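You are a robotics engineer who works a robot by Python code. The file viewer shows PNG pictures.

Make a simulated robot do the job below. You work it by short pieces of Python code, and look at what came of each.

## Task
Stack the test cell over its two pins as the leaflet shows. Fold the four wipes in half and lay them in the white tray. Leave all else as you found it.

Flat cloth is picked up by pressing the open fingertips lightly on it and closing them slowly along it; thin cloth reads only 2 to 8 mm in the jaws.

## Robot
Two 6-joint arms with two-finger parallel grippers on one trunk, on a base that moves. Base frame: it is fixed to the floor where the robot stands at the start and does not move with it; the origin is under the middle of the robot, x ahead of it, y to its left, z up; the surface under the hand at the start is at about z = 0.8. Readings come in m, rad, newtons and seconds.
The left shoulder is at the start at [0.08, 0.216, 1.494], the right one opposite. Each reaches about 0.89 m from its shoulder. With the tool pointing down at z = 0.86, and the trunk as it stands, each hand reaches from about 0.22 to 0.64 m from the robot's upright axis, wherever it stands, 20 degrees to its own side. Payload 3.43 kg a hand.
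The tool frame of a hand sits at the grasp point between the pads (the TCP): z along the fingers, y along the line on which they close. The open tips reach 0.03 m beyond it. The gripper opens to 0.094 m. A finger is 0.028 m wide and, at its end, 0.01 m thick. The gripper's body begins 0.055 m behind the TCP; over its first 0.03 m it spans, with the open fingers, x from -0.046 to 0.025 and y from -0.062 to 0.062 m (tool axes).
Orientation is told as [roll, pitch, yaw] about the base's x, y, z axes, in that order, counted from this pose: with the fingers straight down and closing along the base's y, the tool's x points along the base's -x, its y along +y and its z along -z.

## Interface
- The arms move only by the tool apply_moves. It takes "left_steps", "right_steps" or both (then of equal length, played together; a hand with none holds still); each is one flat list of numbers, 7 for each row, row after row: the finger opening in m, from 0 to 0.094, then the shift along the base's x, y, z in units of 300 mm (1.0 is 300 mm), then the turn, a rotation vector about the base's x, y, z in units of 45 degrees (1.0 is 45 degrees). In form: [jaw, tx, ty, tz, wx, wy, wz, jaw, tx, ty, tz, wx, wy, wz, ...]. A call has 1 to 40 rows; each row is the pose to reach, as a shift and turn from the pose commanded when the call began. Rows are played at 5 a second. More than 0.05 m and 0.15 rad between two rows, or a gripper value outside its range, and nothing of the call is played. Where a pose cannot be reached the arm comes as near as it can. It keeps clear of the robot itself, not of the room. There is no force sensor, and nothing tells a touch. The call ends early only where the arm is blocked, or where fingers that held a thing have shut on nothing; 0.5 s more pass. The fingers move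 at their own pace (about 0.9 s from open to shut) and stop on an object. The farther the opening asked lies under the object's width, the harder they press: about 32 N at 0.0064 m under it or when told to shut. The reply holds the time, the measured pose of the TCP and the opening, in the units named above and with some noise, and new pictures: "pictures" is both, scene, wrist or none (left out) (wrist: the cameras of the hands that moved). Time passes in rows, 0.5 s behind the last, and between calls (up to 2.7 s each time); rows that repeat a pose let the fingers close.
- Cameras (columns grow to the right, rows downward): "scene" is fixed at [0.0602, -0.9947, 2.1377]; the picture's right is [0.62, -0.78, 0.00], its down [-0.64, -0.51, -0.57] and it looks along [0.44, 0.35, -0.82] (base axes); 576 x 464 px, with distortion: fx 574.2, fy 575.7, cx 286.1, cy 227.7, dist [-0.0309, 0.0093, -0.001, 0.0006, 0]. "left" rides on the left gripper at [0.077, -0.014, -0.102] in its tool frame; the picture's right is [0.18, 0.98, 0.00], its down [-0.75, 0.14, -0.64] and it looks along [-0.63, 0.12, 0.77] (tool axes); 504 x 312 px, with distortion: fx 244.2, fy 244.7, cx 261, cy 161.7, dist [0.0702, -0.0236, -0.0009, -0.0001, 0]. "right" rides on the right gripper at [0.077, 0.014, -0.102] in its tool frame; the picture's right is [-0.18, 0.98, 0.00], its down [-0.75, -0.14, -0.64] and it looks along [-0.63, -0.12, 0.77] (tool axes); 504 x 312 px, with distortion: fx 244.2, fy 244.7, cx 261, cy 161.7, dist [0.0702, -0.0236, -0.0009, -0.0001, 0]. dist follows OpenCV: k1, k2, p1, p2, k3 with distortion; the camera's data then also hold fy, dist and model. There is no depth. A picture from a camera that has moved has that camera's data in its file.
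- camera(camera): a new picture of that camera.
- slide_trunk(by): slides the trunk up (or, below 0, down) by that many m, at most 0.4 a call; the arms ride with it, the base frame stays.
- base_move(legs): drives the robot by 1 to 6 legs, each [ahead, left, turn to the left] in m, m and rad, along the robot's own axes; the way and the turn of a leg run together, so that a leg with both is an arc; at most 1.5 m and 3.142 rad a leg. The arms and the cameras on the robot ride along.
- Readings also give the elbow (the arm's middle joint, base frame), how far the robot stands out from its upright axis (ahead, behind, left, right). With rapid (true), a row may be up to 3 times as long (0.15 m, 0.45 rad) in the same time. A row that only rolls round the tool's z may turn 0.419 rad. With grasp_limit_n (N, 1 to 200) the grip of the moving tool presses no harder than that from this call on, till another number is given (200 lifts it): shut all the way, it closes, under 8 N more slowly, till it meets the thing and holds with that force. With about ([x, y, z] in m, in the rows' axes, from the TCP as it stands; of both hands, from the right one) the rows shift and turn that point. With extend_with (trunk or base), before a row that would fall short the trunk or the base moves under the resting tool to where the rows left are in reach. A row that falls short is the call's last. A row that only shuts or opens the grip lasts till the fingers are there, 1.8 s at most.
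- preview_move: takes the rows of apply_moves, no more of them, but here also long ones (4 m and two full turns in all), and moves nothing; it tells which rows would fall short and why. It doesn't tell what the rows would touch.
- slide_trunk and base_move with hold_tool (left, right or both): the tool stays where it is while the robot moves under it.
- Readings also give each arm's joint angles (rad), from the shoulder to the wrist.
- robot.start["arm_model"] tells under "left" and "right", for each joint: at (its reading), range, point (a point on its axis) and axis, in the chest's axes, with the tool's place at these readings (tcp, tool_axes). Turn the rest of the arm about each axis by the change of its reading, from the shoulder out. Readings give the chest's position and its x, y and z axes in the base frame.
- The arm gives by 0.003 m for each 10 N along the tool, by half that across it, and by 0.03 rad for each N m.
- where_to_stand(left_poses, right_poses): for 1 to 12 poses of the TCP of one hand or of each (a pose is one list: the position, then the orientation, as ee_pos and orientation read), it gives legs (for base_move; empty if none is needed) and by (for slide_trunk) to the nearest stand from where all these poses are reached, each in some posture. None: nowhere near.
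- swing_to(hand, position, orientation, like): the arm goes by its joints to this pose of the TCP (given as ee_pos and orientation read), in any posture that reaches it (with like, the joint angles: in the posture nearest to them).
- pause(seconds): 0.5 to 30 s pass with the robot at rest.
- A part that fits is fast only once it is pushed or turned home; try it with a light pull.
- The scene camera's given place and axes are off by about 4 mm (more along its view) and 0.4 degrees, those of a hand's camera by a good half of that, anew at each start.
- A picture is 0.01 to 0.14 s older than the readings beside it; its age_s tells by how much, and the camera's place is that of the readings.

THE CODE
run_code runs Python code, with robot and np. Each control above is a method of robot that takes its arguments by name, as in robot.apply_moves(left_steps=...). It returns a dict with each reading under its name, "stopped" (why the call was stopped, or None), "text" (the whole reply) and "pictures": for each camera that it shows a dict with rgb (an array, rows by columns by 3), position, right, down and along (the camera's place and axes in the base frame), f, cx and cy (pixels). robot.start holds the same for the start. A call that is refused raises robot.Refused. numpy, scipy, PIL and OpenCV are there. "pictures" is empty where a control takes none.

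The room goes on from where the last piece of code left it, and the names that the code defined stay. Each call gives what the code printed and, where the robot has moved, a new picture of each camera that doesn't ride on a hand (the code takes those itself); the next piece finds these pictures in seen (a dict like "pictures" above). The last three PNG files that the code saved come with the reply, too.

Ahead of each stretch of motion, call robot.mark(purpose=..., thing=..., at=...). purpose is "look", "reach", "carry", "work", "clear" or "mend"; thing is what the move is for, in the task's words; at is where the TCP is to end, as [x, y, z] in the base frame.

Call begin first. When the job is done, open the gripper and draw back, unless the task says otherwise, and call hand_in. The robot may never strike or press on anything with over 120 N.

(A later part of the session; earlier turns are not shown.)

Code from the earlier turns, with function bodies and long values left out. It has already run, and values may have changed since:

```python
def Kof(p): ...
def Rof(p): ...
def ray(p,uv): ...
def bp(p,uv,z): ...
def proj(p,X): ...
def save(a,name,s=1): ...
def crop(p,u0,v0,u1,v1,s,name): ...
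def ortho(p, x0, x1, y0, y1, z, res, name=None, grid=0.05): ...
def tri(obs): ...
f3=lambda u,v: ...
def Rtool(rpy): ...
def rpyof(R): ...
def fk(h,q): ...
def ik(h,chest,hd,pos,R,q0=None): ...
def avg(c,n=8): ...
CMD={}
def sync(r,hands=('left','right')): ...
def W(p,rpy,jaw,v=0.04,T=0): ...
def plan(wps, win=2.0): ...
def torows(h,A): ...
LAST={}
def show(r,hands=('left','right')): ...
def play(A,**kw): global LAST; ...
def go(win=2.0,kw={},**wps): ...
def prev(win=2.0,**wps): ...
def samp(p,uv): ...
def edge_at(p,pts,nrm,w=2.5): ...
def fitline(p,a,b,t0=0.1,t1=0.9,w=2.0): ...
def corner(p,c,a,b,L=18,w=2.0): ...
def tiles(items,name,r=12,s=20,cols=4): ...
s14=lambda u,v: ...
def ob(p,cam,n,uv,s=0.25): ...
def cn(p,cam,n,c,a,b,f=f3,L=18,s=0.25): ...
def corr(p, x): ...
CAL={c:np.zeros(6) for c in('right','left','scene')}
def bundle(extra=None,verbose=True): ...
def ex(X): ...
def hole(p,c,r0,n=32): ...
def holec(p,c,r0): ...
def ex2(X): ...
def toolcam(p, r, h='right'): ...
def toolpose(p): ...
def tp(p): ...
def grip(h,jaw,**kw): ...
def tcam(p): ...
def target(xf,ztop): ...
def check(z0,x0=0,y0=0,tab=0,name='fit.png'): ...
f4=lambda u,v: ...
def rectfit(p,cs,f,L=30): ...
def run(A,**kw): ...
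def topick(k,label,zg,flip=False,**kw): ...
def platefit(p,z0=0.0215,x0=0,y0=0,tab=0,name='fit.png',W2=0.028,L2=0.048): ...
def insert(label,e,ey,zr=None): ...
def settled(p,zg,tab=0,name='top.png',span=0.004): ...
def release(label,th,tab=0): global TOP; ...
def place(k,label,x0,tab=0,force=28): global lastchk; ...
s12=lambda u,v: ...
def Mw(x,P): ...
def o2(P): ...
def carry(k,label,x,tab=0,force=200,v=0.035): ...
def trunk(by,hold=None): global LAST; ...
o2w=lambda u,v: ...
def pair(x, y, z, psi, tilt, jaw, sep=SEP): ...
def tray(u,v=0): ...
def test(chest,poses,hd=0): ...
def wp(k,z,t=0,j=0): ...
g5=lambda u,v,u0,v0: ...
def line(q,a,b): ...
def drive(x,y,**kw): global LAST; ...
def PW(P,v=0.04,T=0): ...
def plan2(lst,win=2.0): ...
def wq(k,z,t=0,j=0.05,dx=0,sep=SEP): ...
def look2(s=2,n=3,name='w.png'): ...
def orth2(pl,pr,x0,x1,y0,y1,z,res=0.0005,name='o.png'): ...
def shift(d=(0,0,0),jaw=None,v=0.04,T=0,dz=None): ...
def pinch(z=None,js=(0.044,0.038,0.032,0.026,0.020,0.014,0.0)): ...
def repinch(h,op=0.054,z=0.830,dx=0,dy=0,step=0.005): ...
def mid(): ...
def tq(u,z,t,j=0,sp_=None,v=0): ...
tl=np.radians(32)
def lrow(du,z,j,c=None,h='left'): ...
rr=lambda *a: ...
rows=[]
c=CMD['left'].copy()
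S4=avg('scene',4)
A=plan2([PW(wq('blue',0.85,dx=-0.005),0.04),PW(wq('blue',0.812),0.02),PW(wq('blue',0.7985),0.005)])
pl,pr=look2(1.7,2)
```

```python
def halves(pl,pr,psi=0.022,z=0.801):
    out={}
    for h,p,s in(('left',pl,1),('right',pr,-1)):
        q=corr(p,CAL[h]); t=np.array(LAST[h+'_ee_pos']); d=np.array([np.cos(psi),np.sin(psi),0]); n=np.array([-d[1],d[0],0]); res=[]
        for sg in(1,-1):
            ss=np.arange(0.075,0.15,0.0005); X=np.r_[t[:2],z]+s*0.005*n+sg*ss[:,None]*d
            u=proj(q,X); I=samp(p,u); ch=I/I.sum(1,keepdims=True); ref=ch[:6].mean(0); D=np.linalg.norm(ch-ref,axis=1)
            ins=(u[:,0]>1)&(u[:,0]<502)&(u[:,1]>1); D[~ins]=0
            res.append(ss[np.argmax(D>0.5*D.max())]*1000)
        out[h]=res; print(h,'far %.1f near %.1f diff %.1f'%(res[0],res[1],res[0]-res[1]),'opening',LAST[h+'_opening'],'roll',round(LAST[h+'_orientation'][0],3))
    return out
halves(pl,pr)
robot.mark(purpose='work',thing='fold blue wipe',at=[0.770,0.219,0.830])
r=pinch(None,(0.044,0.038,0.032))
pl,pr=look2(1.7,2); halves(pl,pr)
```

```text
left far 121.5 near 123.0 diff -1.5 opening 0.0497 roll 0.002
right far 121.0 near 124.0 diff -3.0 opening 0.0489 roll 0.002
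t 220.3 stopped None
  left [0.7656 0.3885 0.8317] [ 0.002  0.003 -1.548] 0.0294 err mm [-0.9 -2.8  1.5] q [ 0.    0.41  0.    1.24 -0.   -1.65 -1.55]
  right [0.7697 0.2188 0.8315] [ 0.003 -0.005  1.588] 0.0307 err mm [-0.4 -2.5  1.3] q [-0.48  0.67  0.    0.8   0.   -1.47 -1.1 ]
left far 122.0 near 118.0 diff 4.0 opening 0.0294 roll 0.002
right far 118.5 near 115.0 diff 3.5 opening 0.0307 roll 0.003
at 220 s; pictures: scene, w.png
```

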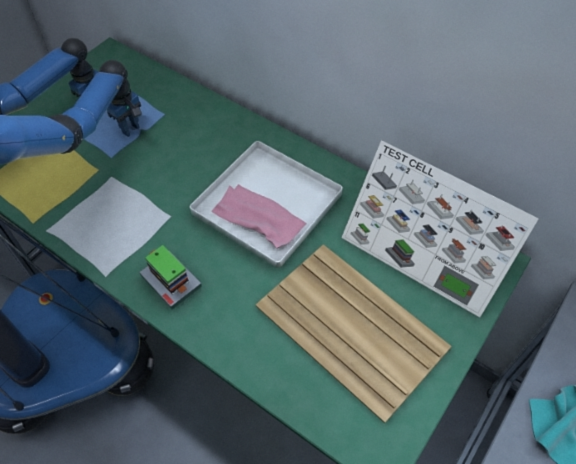

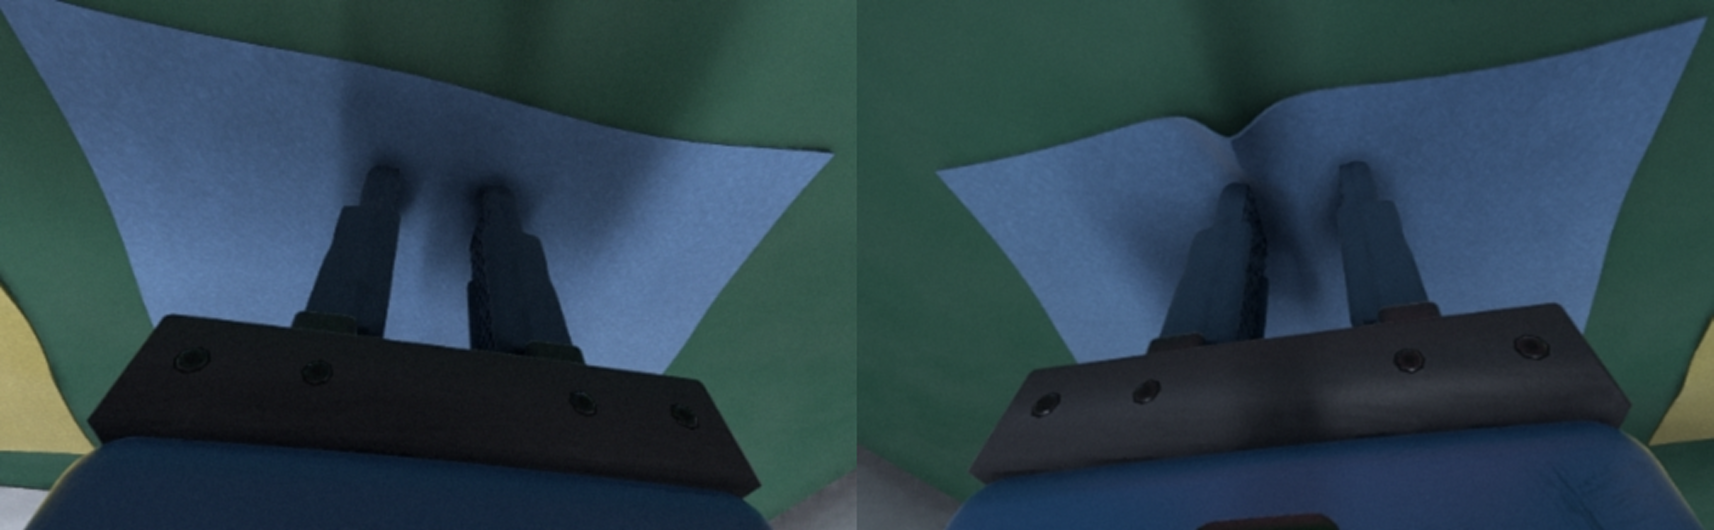

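```python
def pstep(j,dt=dict(left=0,right=0),z=None):
    A={}
    for h,s in(('left',1),('right',-1)):
        a=CMD[h].copy(); a[3]+=s*dt[h]; rows=[]
        if z is not None: a[2]=z
        if dt[h] or z is not None or any(dt.values()): rows.append(a.copy())
        for jj in (j if np.iterable(j) else [j]):
            a[6]=jj; rows.append(a.copy())
        A[h]=np.array(rows)
    r=play(A); pl,pr=look2(1.7,1); return halves(pl,pr)
H=pstep(0.024,dict(left=-0.016,right=-0.016),0.8296)
```

```text
t 222.4 stopped None
  left [0.7664 0.3882 0.8318] [-0.012  0.005 -1.55 ] 0.0216 err mm [-0.1 -3.1  2.2] q [ 0.    0.42  0.    1.23 -0.   -1.66 -1.55]
  right [0.7702 0.2188 0.8315] [ 0.012 -0.004  1.588] 0.0242 err mm [ 0.1 -2.5  1.9] q [-0.48  0.68  0.    0.78  0.01 -1.47 -1.11]
left far 120.5 near 119.0 diff 1.5 opening 0.0216 roll -0.012
right far 114.5 near 115.0 diff -0.5 opening 0.0242 roll 0.012
at 222 s; pictures: scene, w.png
```

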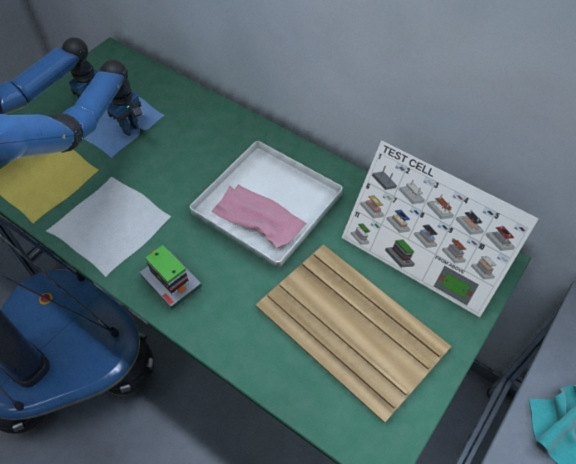

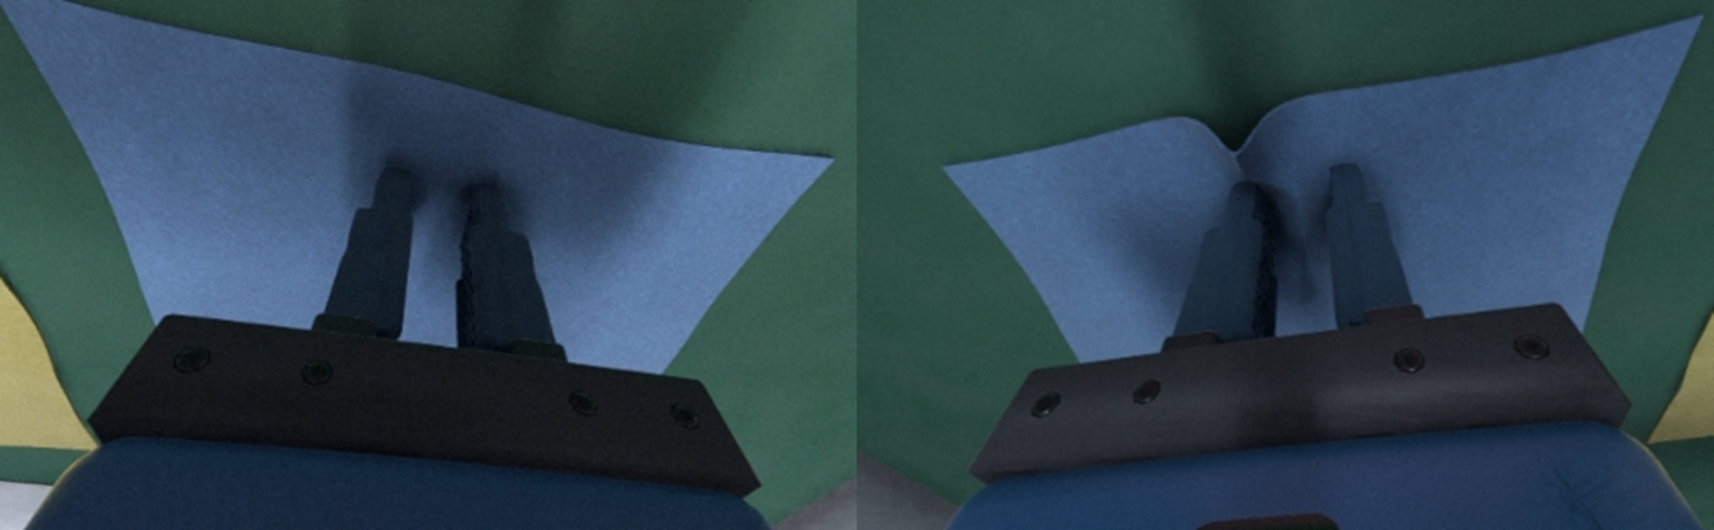

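```python
cl=CMD['left'].copy(); cr=CMD['right'].copy()
def mk(c,z=None,j=None,roll=None,dx=0):
    a=c.copy()
    if z is not None: a[2]=z
    if j is not None: a[6]=j
    if roll is not None: a[3]=roll
    a[0]+=dx
    return a
L=[mk(cl,0.836,0.024,-0.008),mk(cl,0.843,0.024,-0.008),mk(cl,0.846,0.05,-0.008),mk(cl,0.846,0.05,-0.008)]
R_=[mk(cr,roll=0.008),mk(cr,j=0.019,roll=0.008),mk(cr,j=0.014,roll=0.008),mk(cr,j=0.0,roll=0.008)]
r=play({'left':np.array(L),'right':np.array(R_)})
pl,pr=look2(1.7,1); halves(pl,pr); orth2(pl,pr,0.59,0.95,0.125,0.485,0.801)
```

```text
t 228.4 stopped None
  left [0.7661 0.3889 0.8461] [-0.007  0.002 -1.55 ] 0.0497 err mm [-0.4 -2.4  0.1] q [ 0.    0.41  0.    1.28 -0.   -1.7  -1.56]
  right [0.7704 0.219  0.8314] [ 0.005 -0.002  1.588] 0.0062 err mm [ 0.3 -2.3  1.8] q [-0.48  0.67  0.    0.79  0.   -1.47 -1.1 ]
left far 121.0 near 120.5 diff 0.5 opening 0.0497 roll -0.007
right far 105.0 near 107.5 diff -2.5 opening 0.0062 roll 0.005
at 228 s; pictures: scene, w.png, o.png
```

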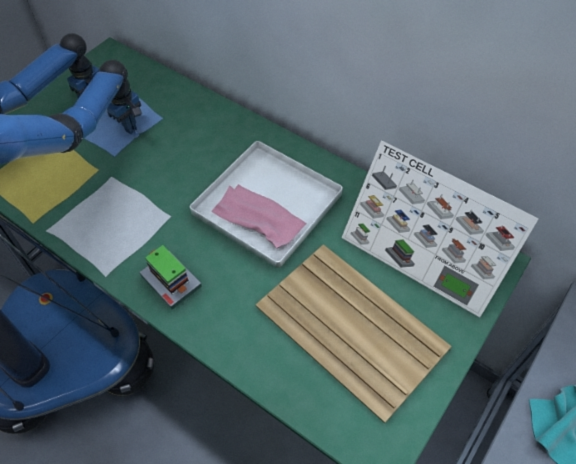

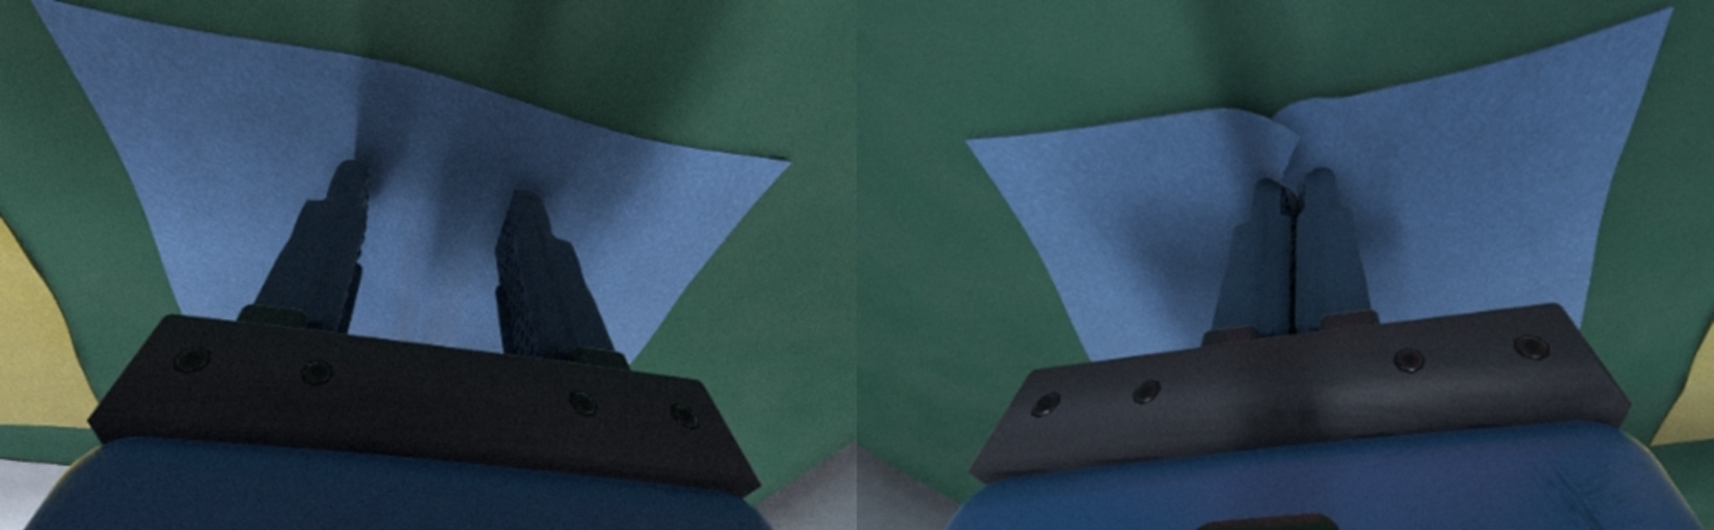

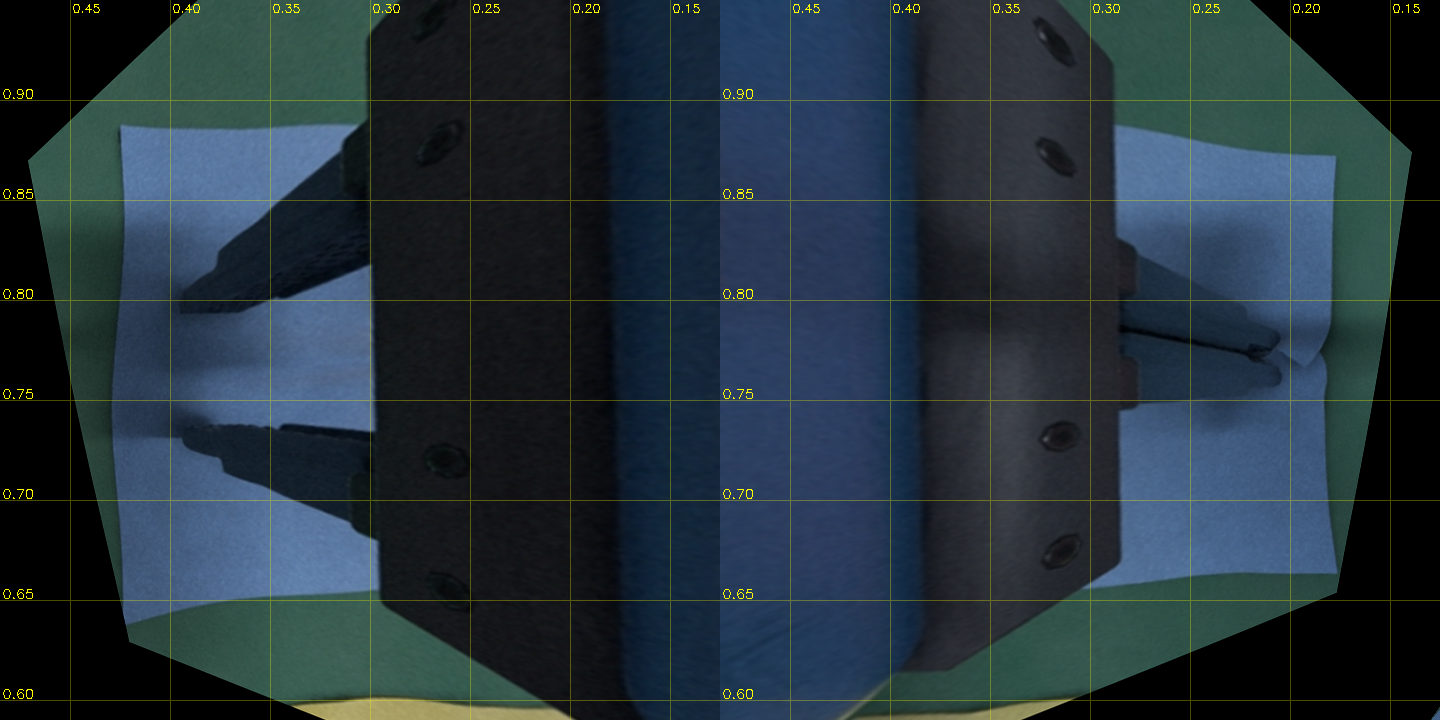

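```python
cl=CMD['left'].copy(); cr=CMD['right'].copy()
L=[mk(cl),mk(cl),mk(cl,0.843),mk(cl,0.838),mk(cl,0.833),mk(cl,0.8292)]
R_=[mk(cr,0.836),mk(cr,0.844),mk(cr,0.851),mk(cr,0.854),mk(cr,0.854),mk(cr,0.854)]
r=play({'left':np.array(L),'right':np.array(R_)})
pl,pr=look2(1.7,1,'w0.png'); halves(pl,pr)
def lstep(js,dt=0,h='left'):
    a=CMD[h].copy(); a[3]+=dt*(1 if h=='left' else -1); rows=[a.copy()] if dt else []
    for j in js: a[6]=j; rows.append(a.copy())
    r=play({h:np.array(rows)}); pl,pr=look2(1.7,1); return halves(pl,pr)
H=lstep([0.044,0.038,0.032])
```

```text
t 230.1 stopped None
  left [0.767  0.3885 0.8317] [-0.004  0.002 -1.548] 0.0494 err mm [ 0.5 -2.8  2.5] q [ 0.    0.41  0.    1.23 -0.   -1.65 -1.56]
  right [0.7695 0.2183 0.8536] [ 0.005 -0.002  1.588] 0.0023 err mm [-0.6 -3.  -0.4] q [-0.48  0.65  0.    0.9   0.   -1.56 -1.1 ]
left far 119.5 near 120.0 diff -0.5 opening 0.0494 roll -0.004
right far 96.0 near 102.5 diff -6.5 opening 0.0023 roll 0.005
t 231.3 stopped None
  left [0.7677 0.3885 0.8317] [-0.002  0.005 -1.55 ] 0.0307 err mm [ 1.2 -2.8  2.5] q [ 0.    0.41  0.    1.23 -0.   -1.65 -1.55]
left far 115.0 near 118.0 diff -3.0 opening 0.0307 roll -0.002
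right far 95.0 near 102.5 diff -7.5 opening 0.0023 roll 0.007
at 231 s; pictures: scene, w0.png, w.png
```

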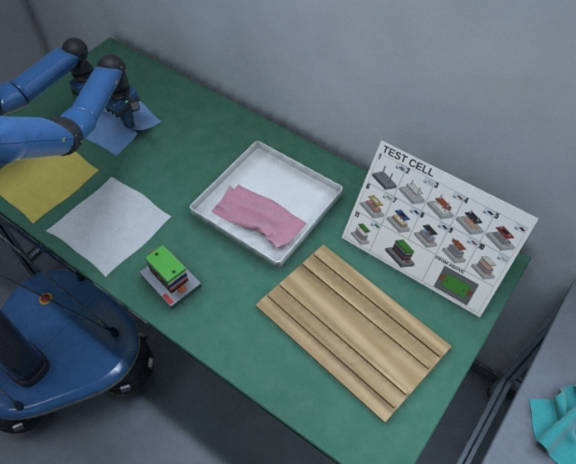

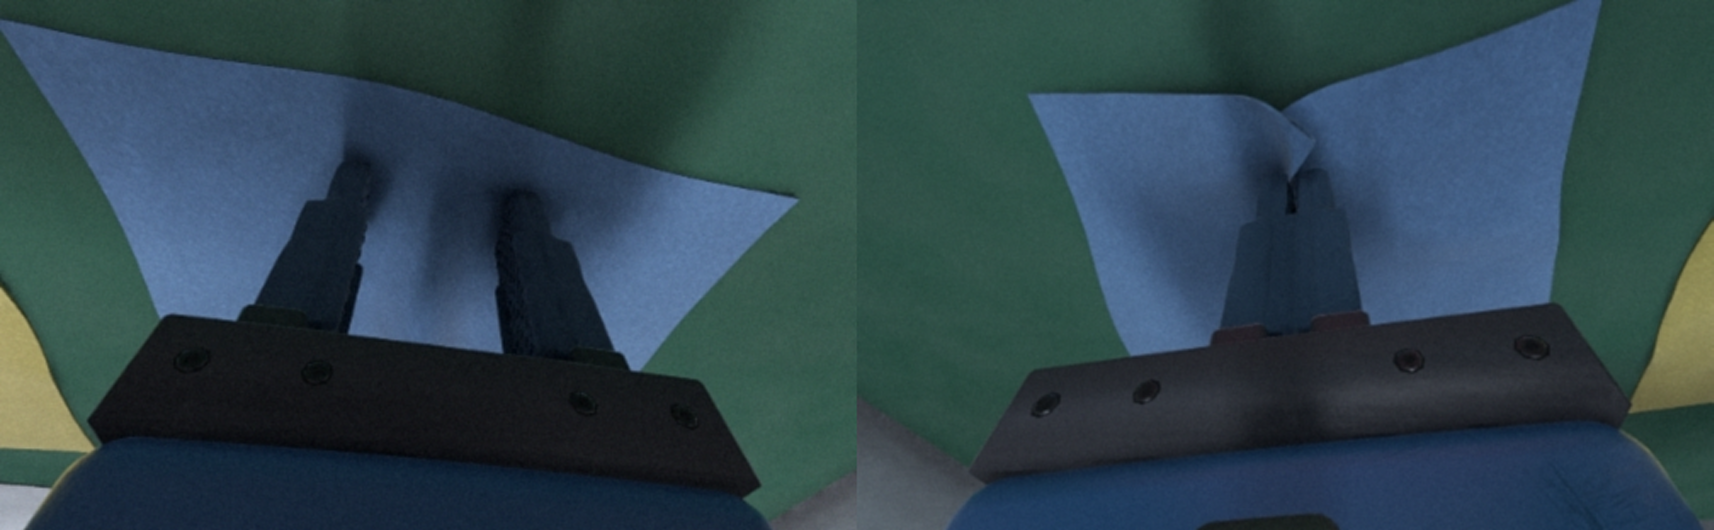

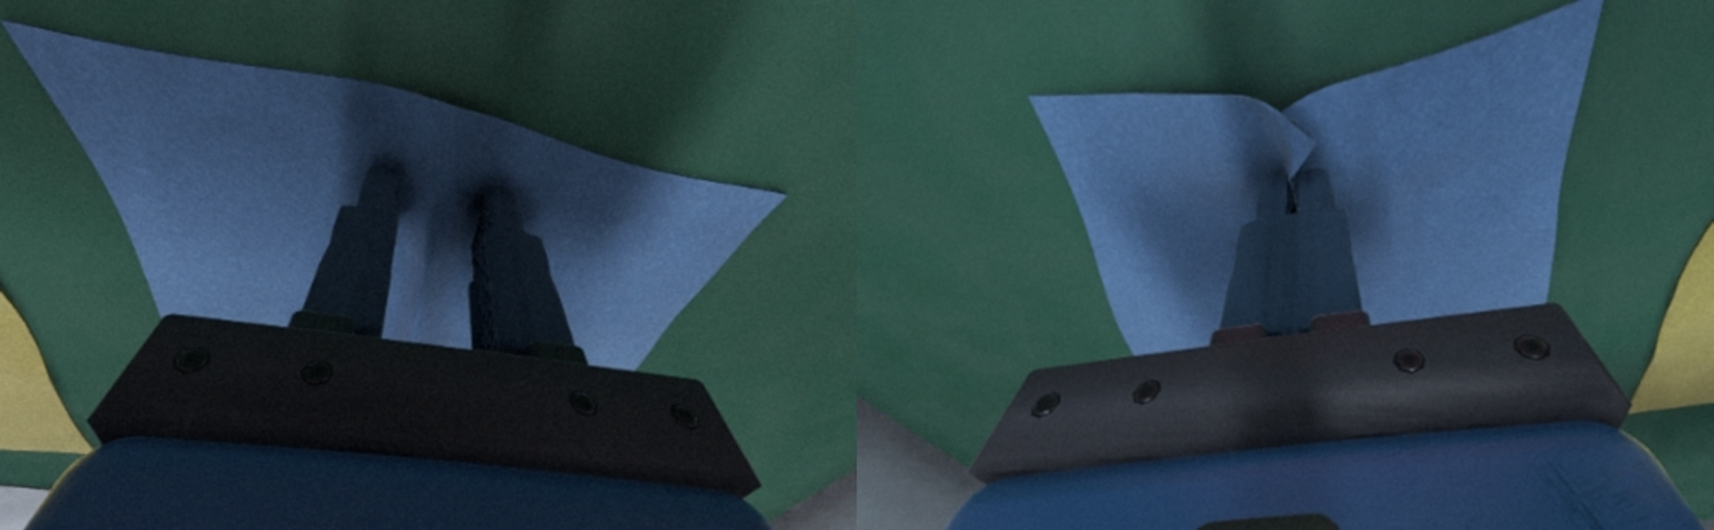

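```python
H=lstep([0.026,0.020],0.003)
```

```text
t 232.1 stopped None
  left [0.767  0.3885 0.8317] [-0.002  0.    -1.55 ] 0.0187 err mm [ 0.5 -2.8  2.5] q [ 0.    0.41  0.    1.24  0.   -1.65 -1.56]
left far 112.0 near 115.5 diff -3.5 opening 0.0187 roll -0.002
right far 94.0 near 102.0 diff -8.0 opening 0.0023 roll 0.007
at 232 s; pictures: scene, w.png
```

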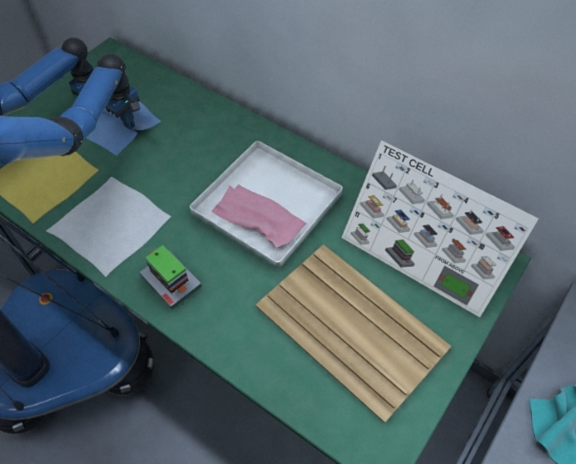

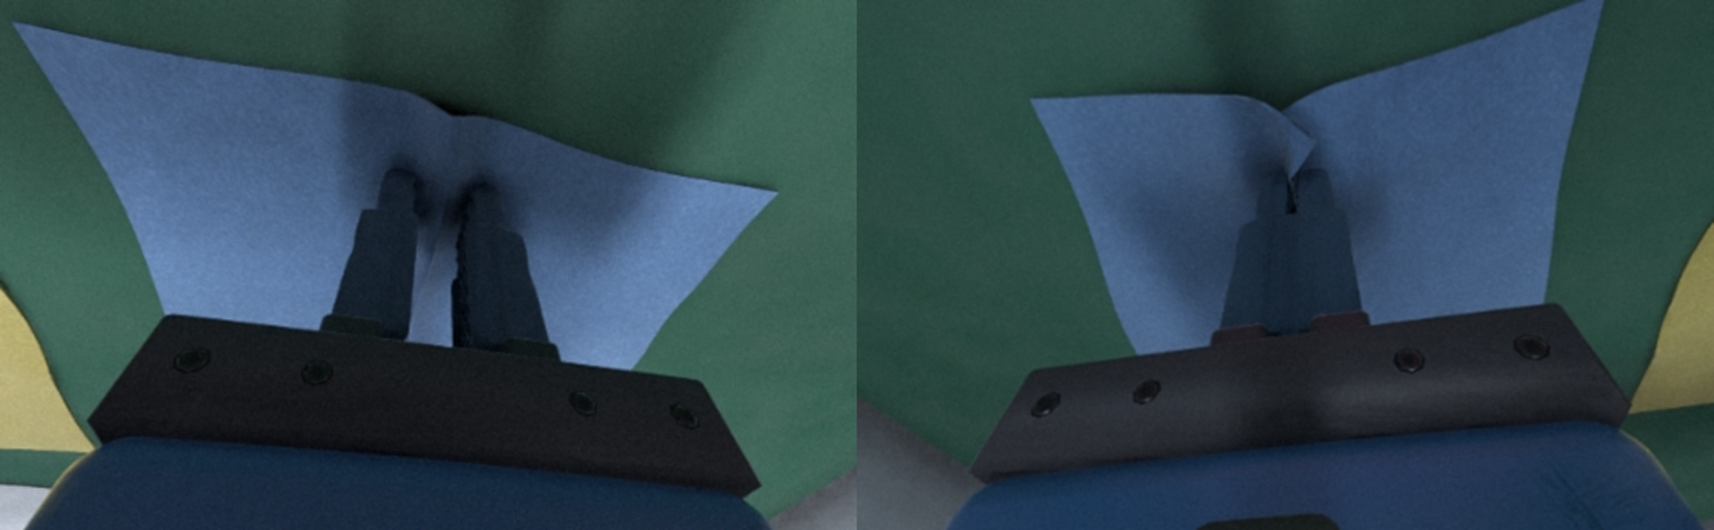

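```python
H=lstep([0.014,0.0])
```

```text
t 233.3 stopped None
  left [0.767  0.3884 0.8317] [-0.002  0.002 -1.55 ] 0.0023 err mm [ 0.5 -2.9  2.5] q [ 0.    0.41  0.    1.24 -0.   -1.65 -1.56]
left far 106.0 near 108.5 diff -2.5 opening 0.0023 roll -0.002
right far 93.0 near 102.0 diff -9.0 opening 0.0023 roll 0.007
at 233 s; pictures: scene, w.png
```

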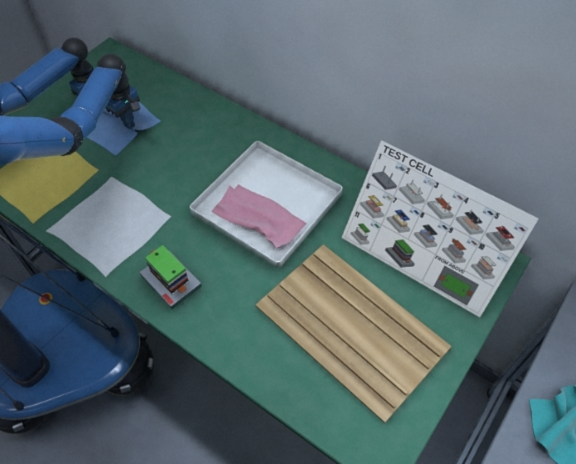

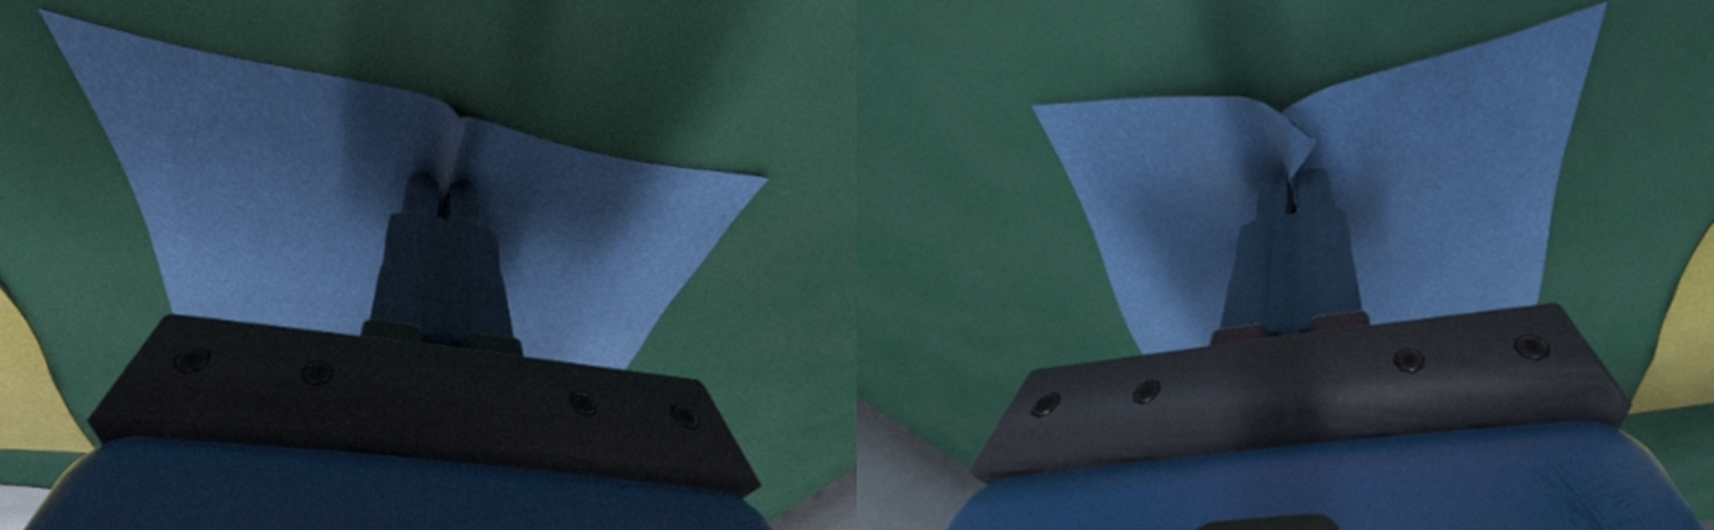

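```python
m,ps,sp=mid(); print(m,ps,sp); sp=0.085
robot.mark(purpose='work',thing='fold blue wipe',at=[0.78,0.22,0.995])
A=plan2([PW(pair(m[0],m[1],0.835,ps,0,0,sp),0.012),PW(pair(m[0]+0.02,m[1],0.965,ps,0.32,0,sp),0.022)])
r=run(A)
assert r['left_opening']>0.001 and r['right_opening']>0.001
robot.mark(purpose='carry',thing='blue wipe',at=tq(0.026,0.817,tl)['right'][:3].tolist())
r=drive(0.19,-0.15)
pl,pr=look2(1.7,1)
S=avg('scene',1); crop(S,100,40,360,280,5,'s.png')
```

```text
[0.7681 0.3063 0.8099] 0.02107407387200455 0.08589976674010212
t 236.0 stopped None
  left [0.7763 0.3883 0.9948] [ 0.319  0.002 -1.55 ] 0.0023 err mm [-0.  -2.7 -0.3] q [ 0.    0.35  0.    1.82 -0.01 -1.86 -1.56]
  right [0.7796 0.2179 0.994 ] [-0.318  0.     1.59 ] 0.0023 err mm [-0.3 -3.2 -1.1] q [-0.53  0.54  0.    1.51 -0.16 -1.77 -1.11]
t 238.8 stopped None
  left [0.7767 0.0656 0.995 ] [ 0.319  0.003 -1.552] 0.0023 err mm [0. 0. 0.] q [-0.    0.35  0.    1.82 -0.01 -1.86 -1.56]
  right [ 0.78   -0.1042  0.9943] [-0.316 -0.002  1.588] 0.0023 err mm [0. 0. 0.] q [-0.53  0.54  0.    1.51 -0.16 -1.77 -1.11]
[0.1898, -0.1522, 1.3659] [0.1912, -0.151, -0.002] None []
at 239 s; pictures: scene, w.png, s.png
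```

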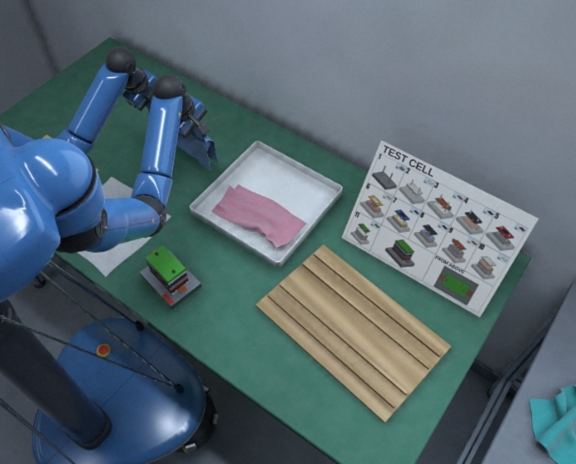

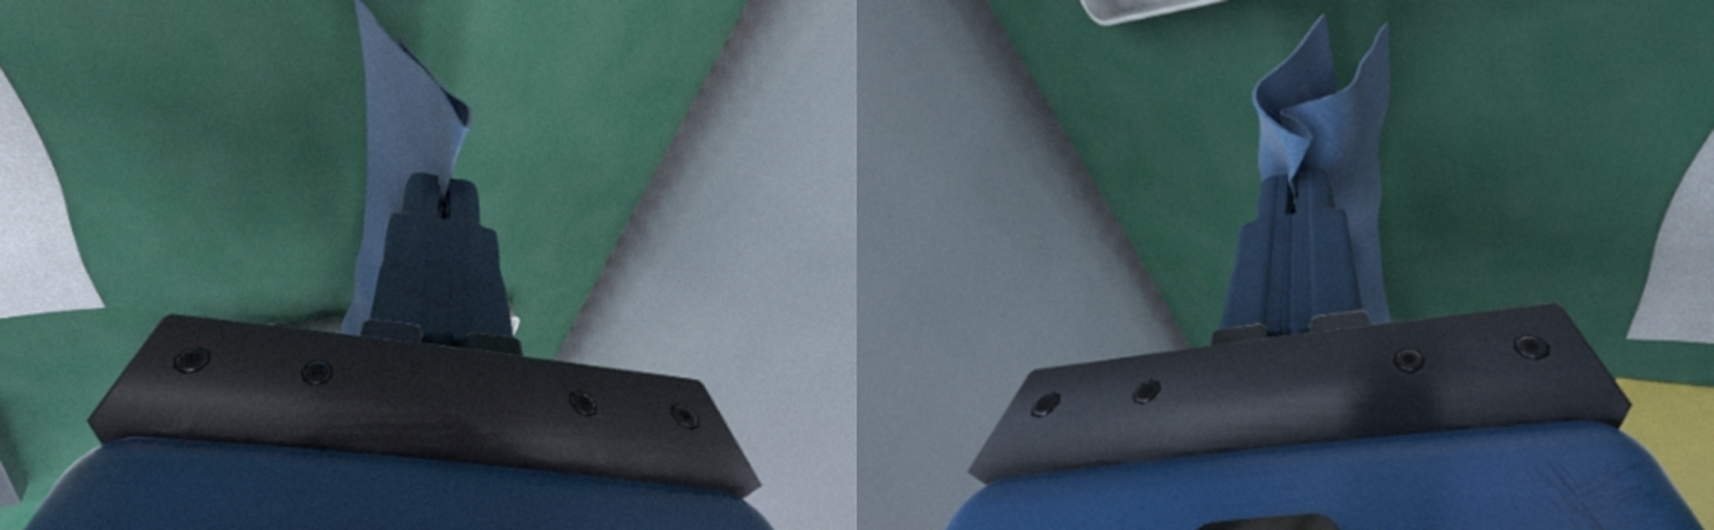

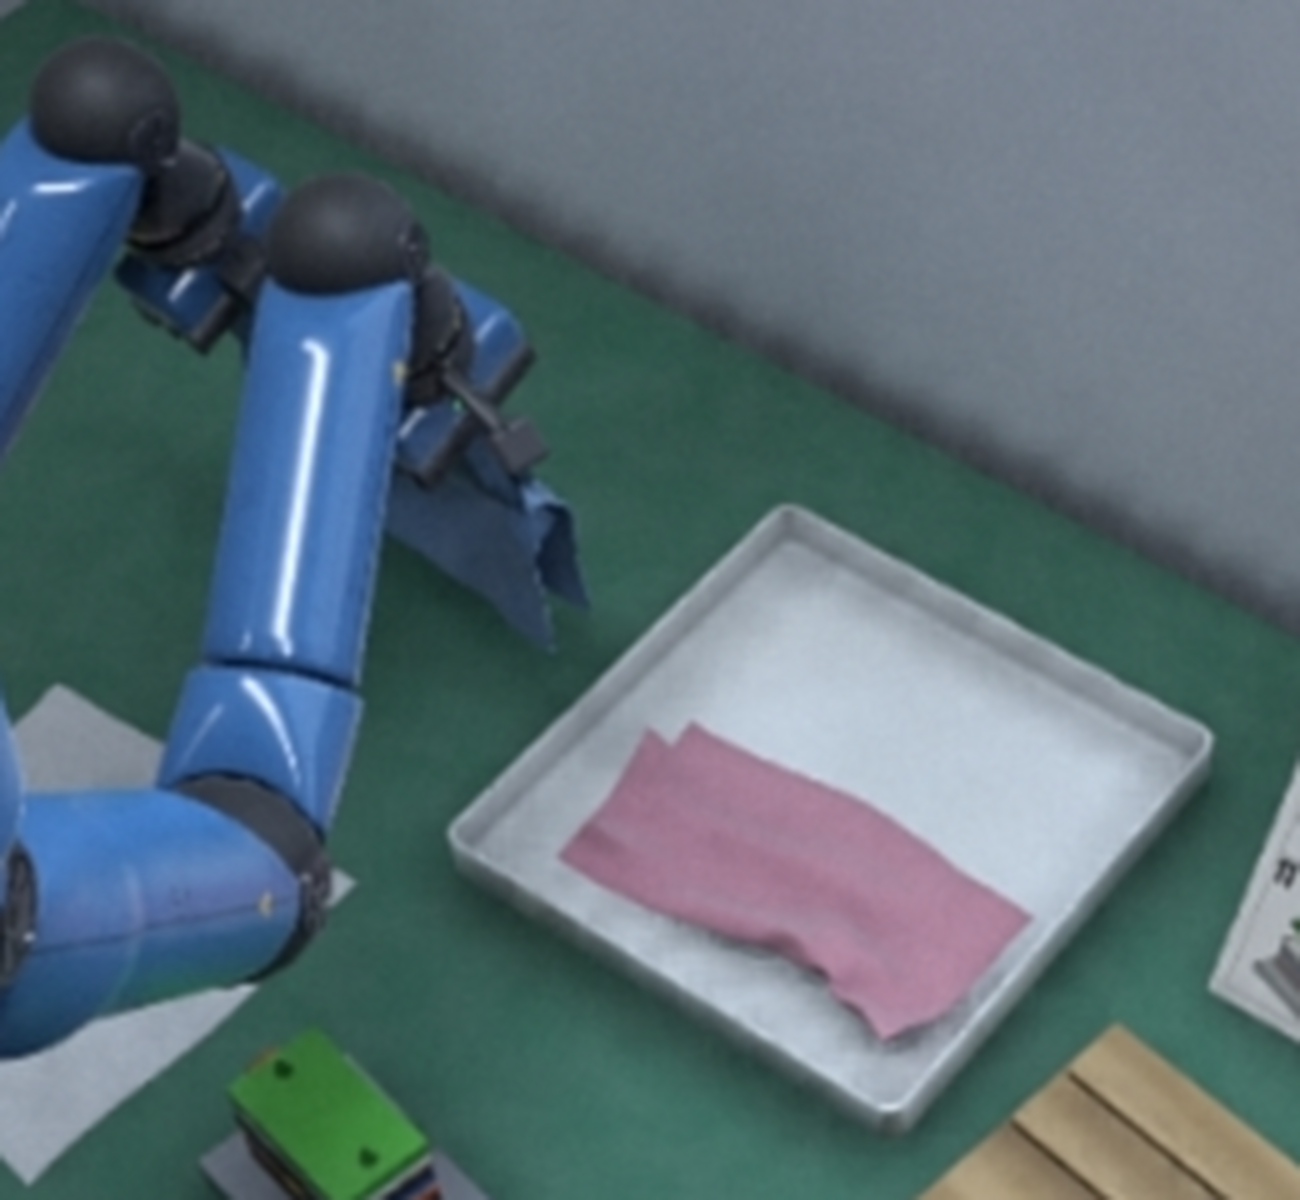

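```python
t2=np.radians(42)
A=plan2([PW(pair(0.88,-0.20,0.968,0.035,0.48,0,sp),0.028),PW(tq(0.135,0.958,tl,v=0.003),0.025),PW(tq(0.139,0.935,tl,v=0.003),0.008),PW(tq(0.133,0.913,tl,v=0.003),0.010),PW(tq(0.080,0.858,0.64,v=0.003),0.013),PW(tq(0.032,0.820,t2,v=0.003),0.013)],win=2.5)
r=run(A)
pl,pr=look2(1.7,1); orth2(pl,pr,0.76,1.0,-0.50,-0.13,0.806)
```

```text
t 245.8 stopped None
  left [ 0.8246 -0.2263  0.8433] [ 0.733  0.    -1.525] 0.0023 err mm [ 0.5  1.3 -0.3] q [-0.62  0.48  0.    1.   -0.54 -0.94 -0.7 ]
  right [ 0.8313 -0.3962  0.8437] [-0.729  0.002  1.613] 0.0023 err mm [0.1 1.3 0.1] q [ 0.09  0.2   0.    1.42  0.11 -0.9  -1.73]
at 246 s; pictures: scene, w.png, o.png
```

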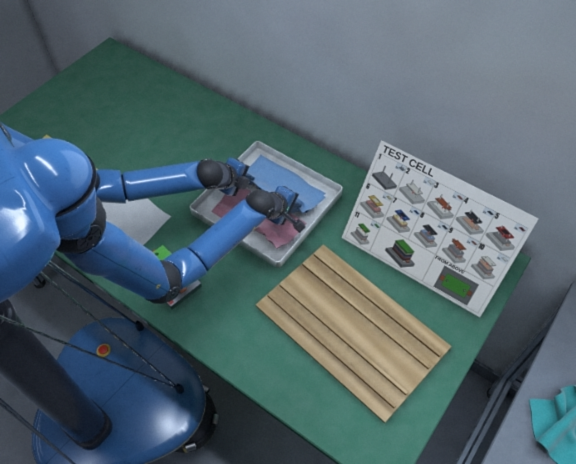

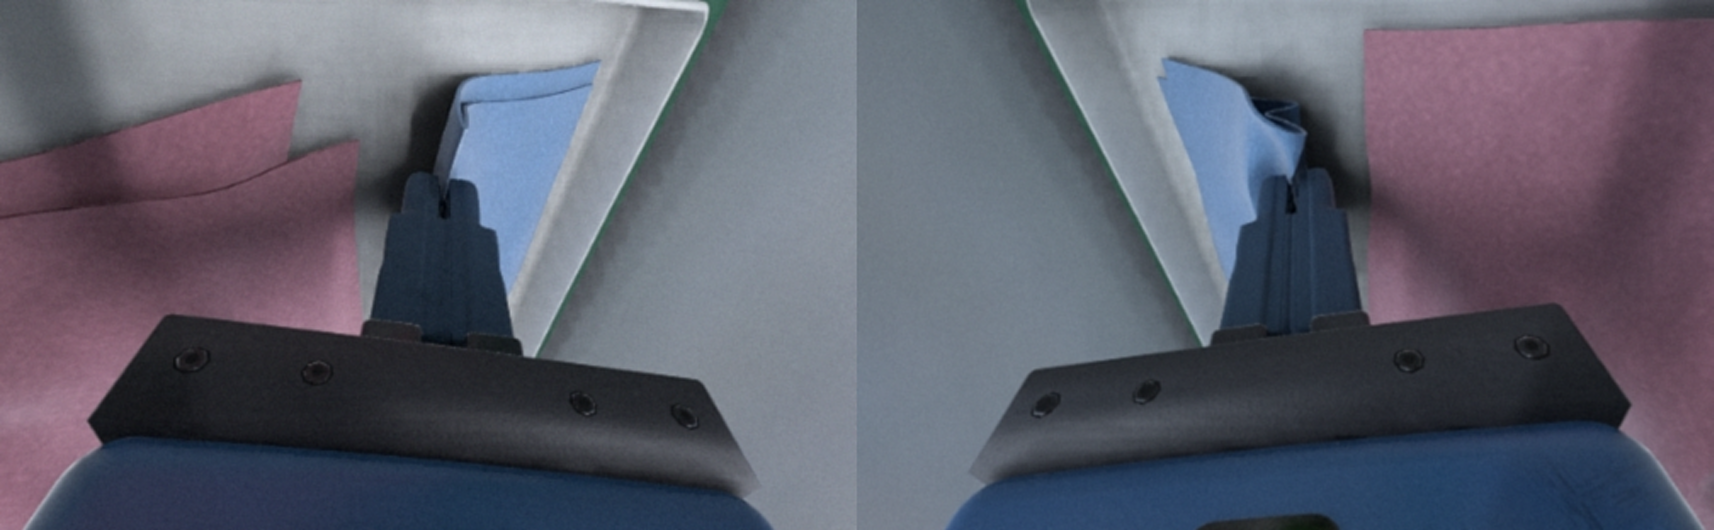

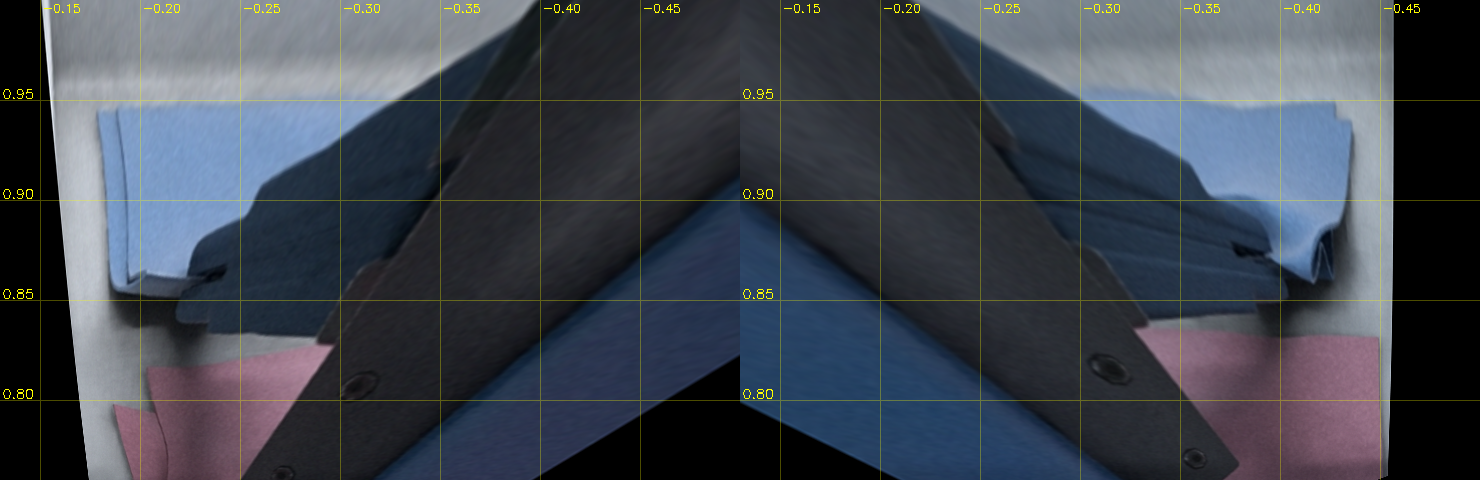

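```python
def letgo(u,z,t,v=0.003,op=0.03):
    e=np.array([np.cos(t),np.sin(t)])*op/2   # shift that keeps the lower finger still
    lst=[PW(tq(u,z,t,0.0,v=v),0.01,1),PW(tq(u+e[0]*0.4,z+e[1]*0.6,t,op,v=v),0.01,1),PW(tq(u+e[0]*0.6,z+e[1],t,op,v=v),0.01,1.5),PW(tq(u-0.025,z+e[1]+0.012,t,op,v=v),0.012),PW(tq(u-0.04,z+0.085,t*0.7,0.05,v=v),0.025)]
    return run(plan2(lst,win=1.0))
robot.mark(purpose='clear',thing='blue wipe',at=tq(-0.014,0.903,t2*0.7)['right'][:3].tolist())
r=letgo(0.026,0.819,t2)
pl,pr=look2(1.7,1); orth2(pl,pr,0.66,1.0,-0.50,-0.13,0.807)
S=avg('scene',2); crop(S,170,110,370,280,7,'s.png')
```

```text
t 248.4 stopped None
  left [ 0.7836 -0.2281  0.9316] [ 0.513 -0.002 -1.529] 0.0502 err mm [-0.2  1.2 -0. ] q [-0.62  0.46  0.    1.4  -0.31 -1.44 -0.93]
  right [ 0.7904 -0.3979  0.9316] [-0.511  0.002  1.613] 0.0502 err mm [-0.5  1.3 -0. ] q [ 0.09  0.22  0.    1.75  0.06 -1.47 -1.69]
at 248 s; pictures: scene, w.png, o.png, s.png
```

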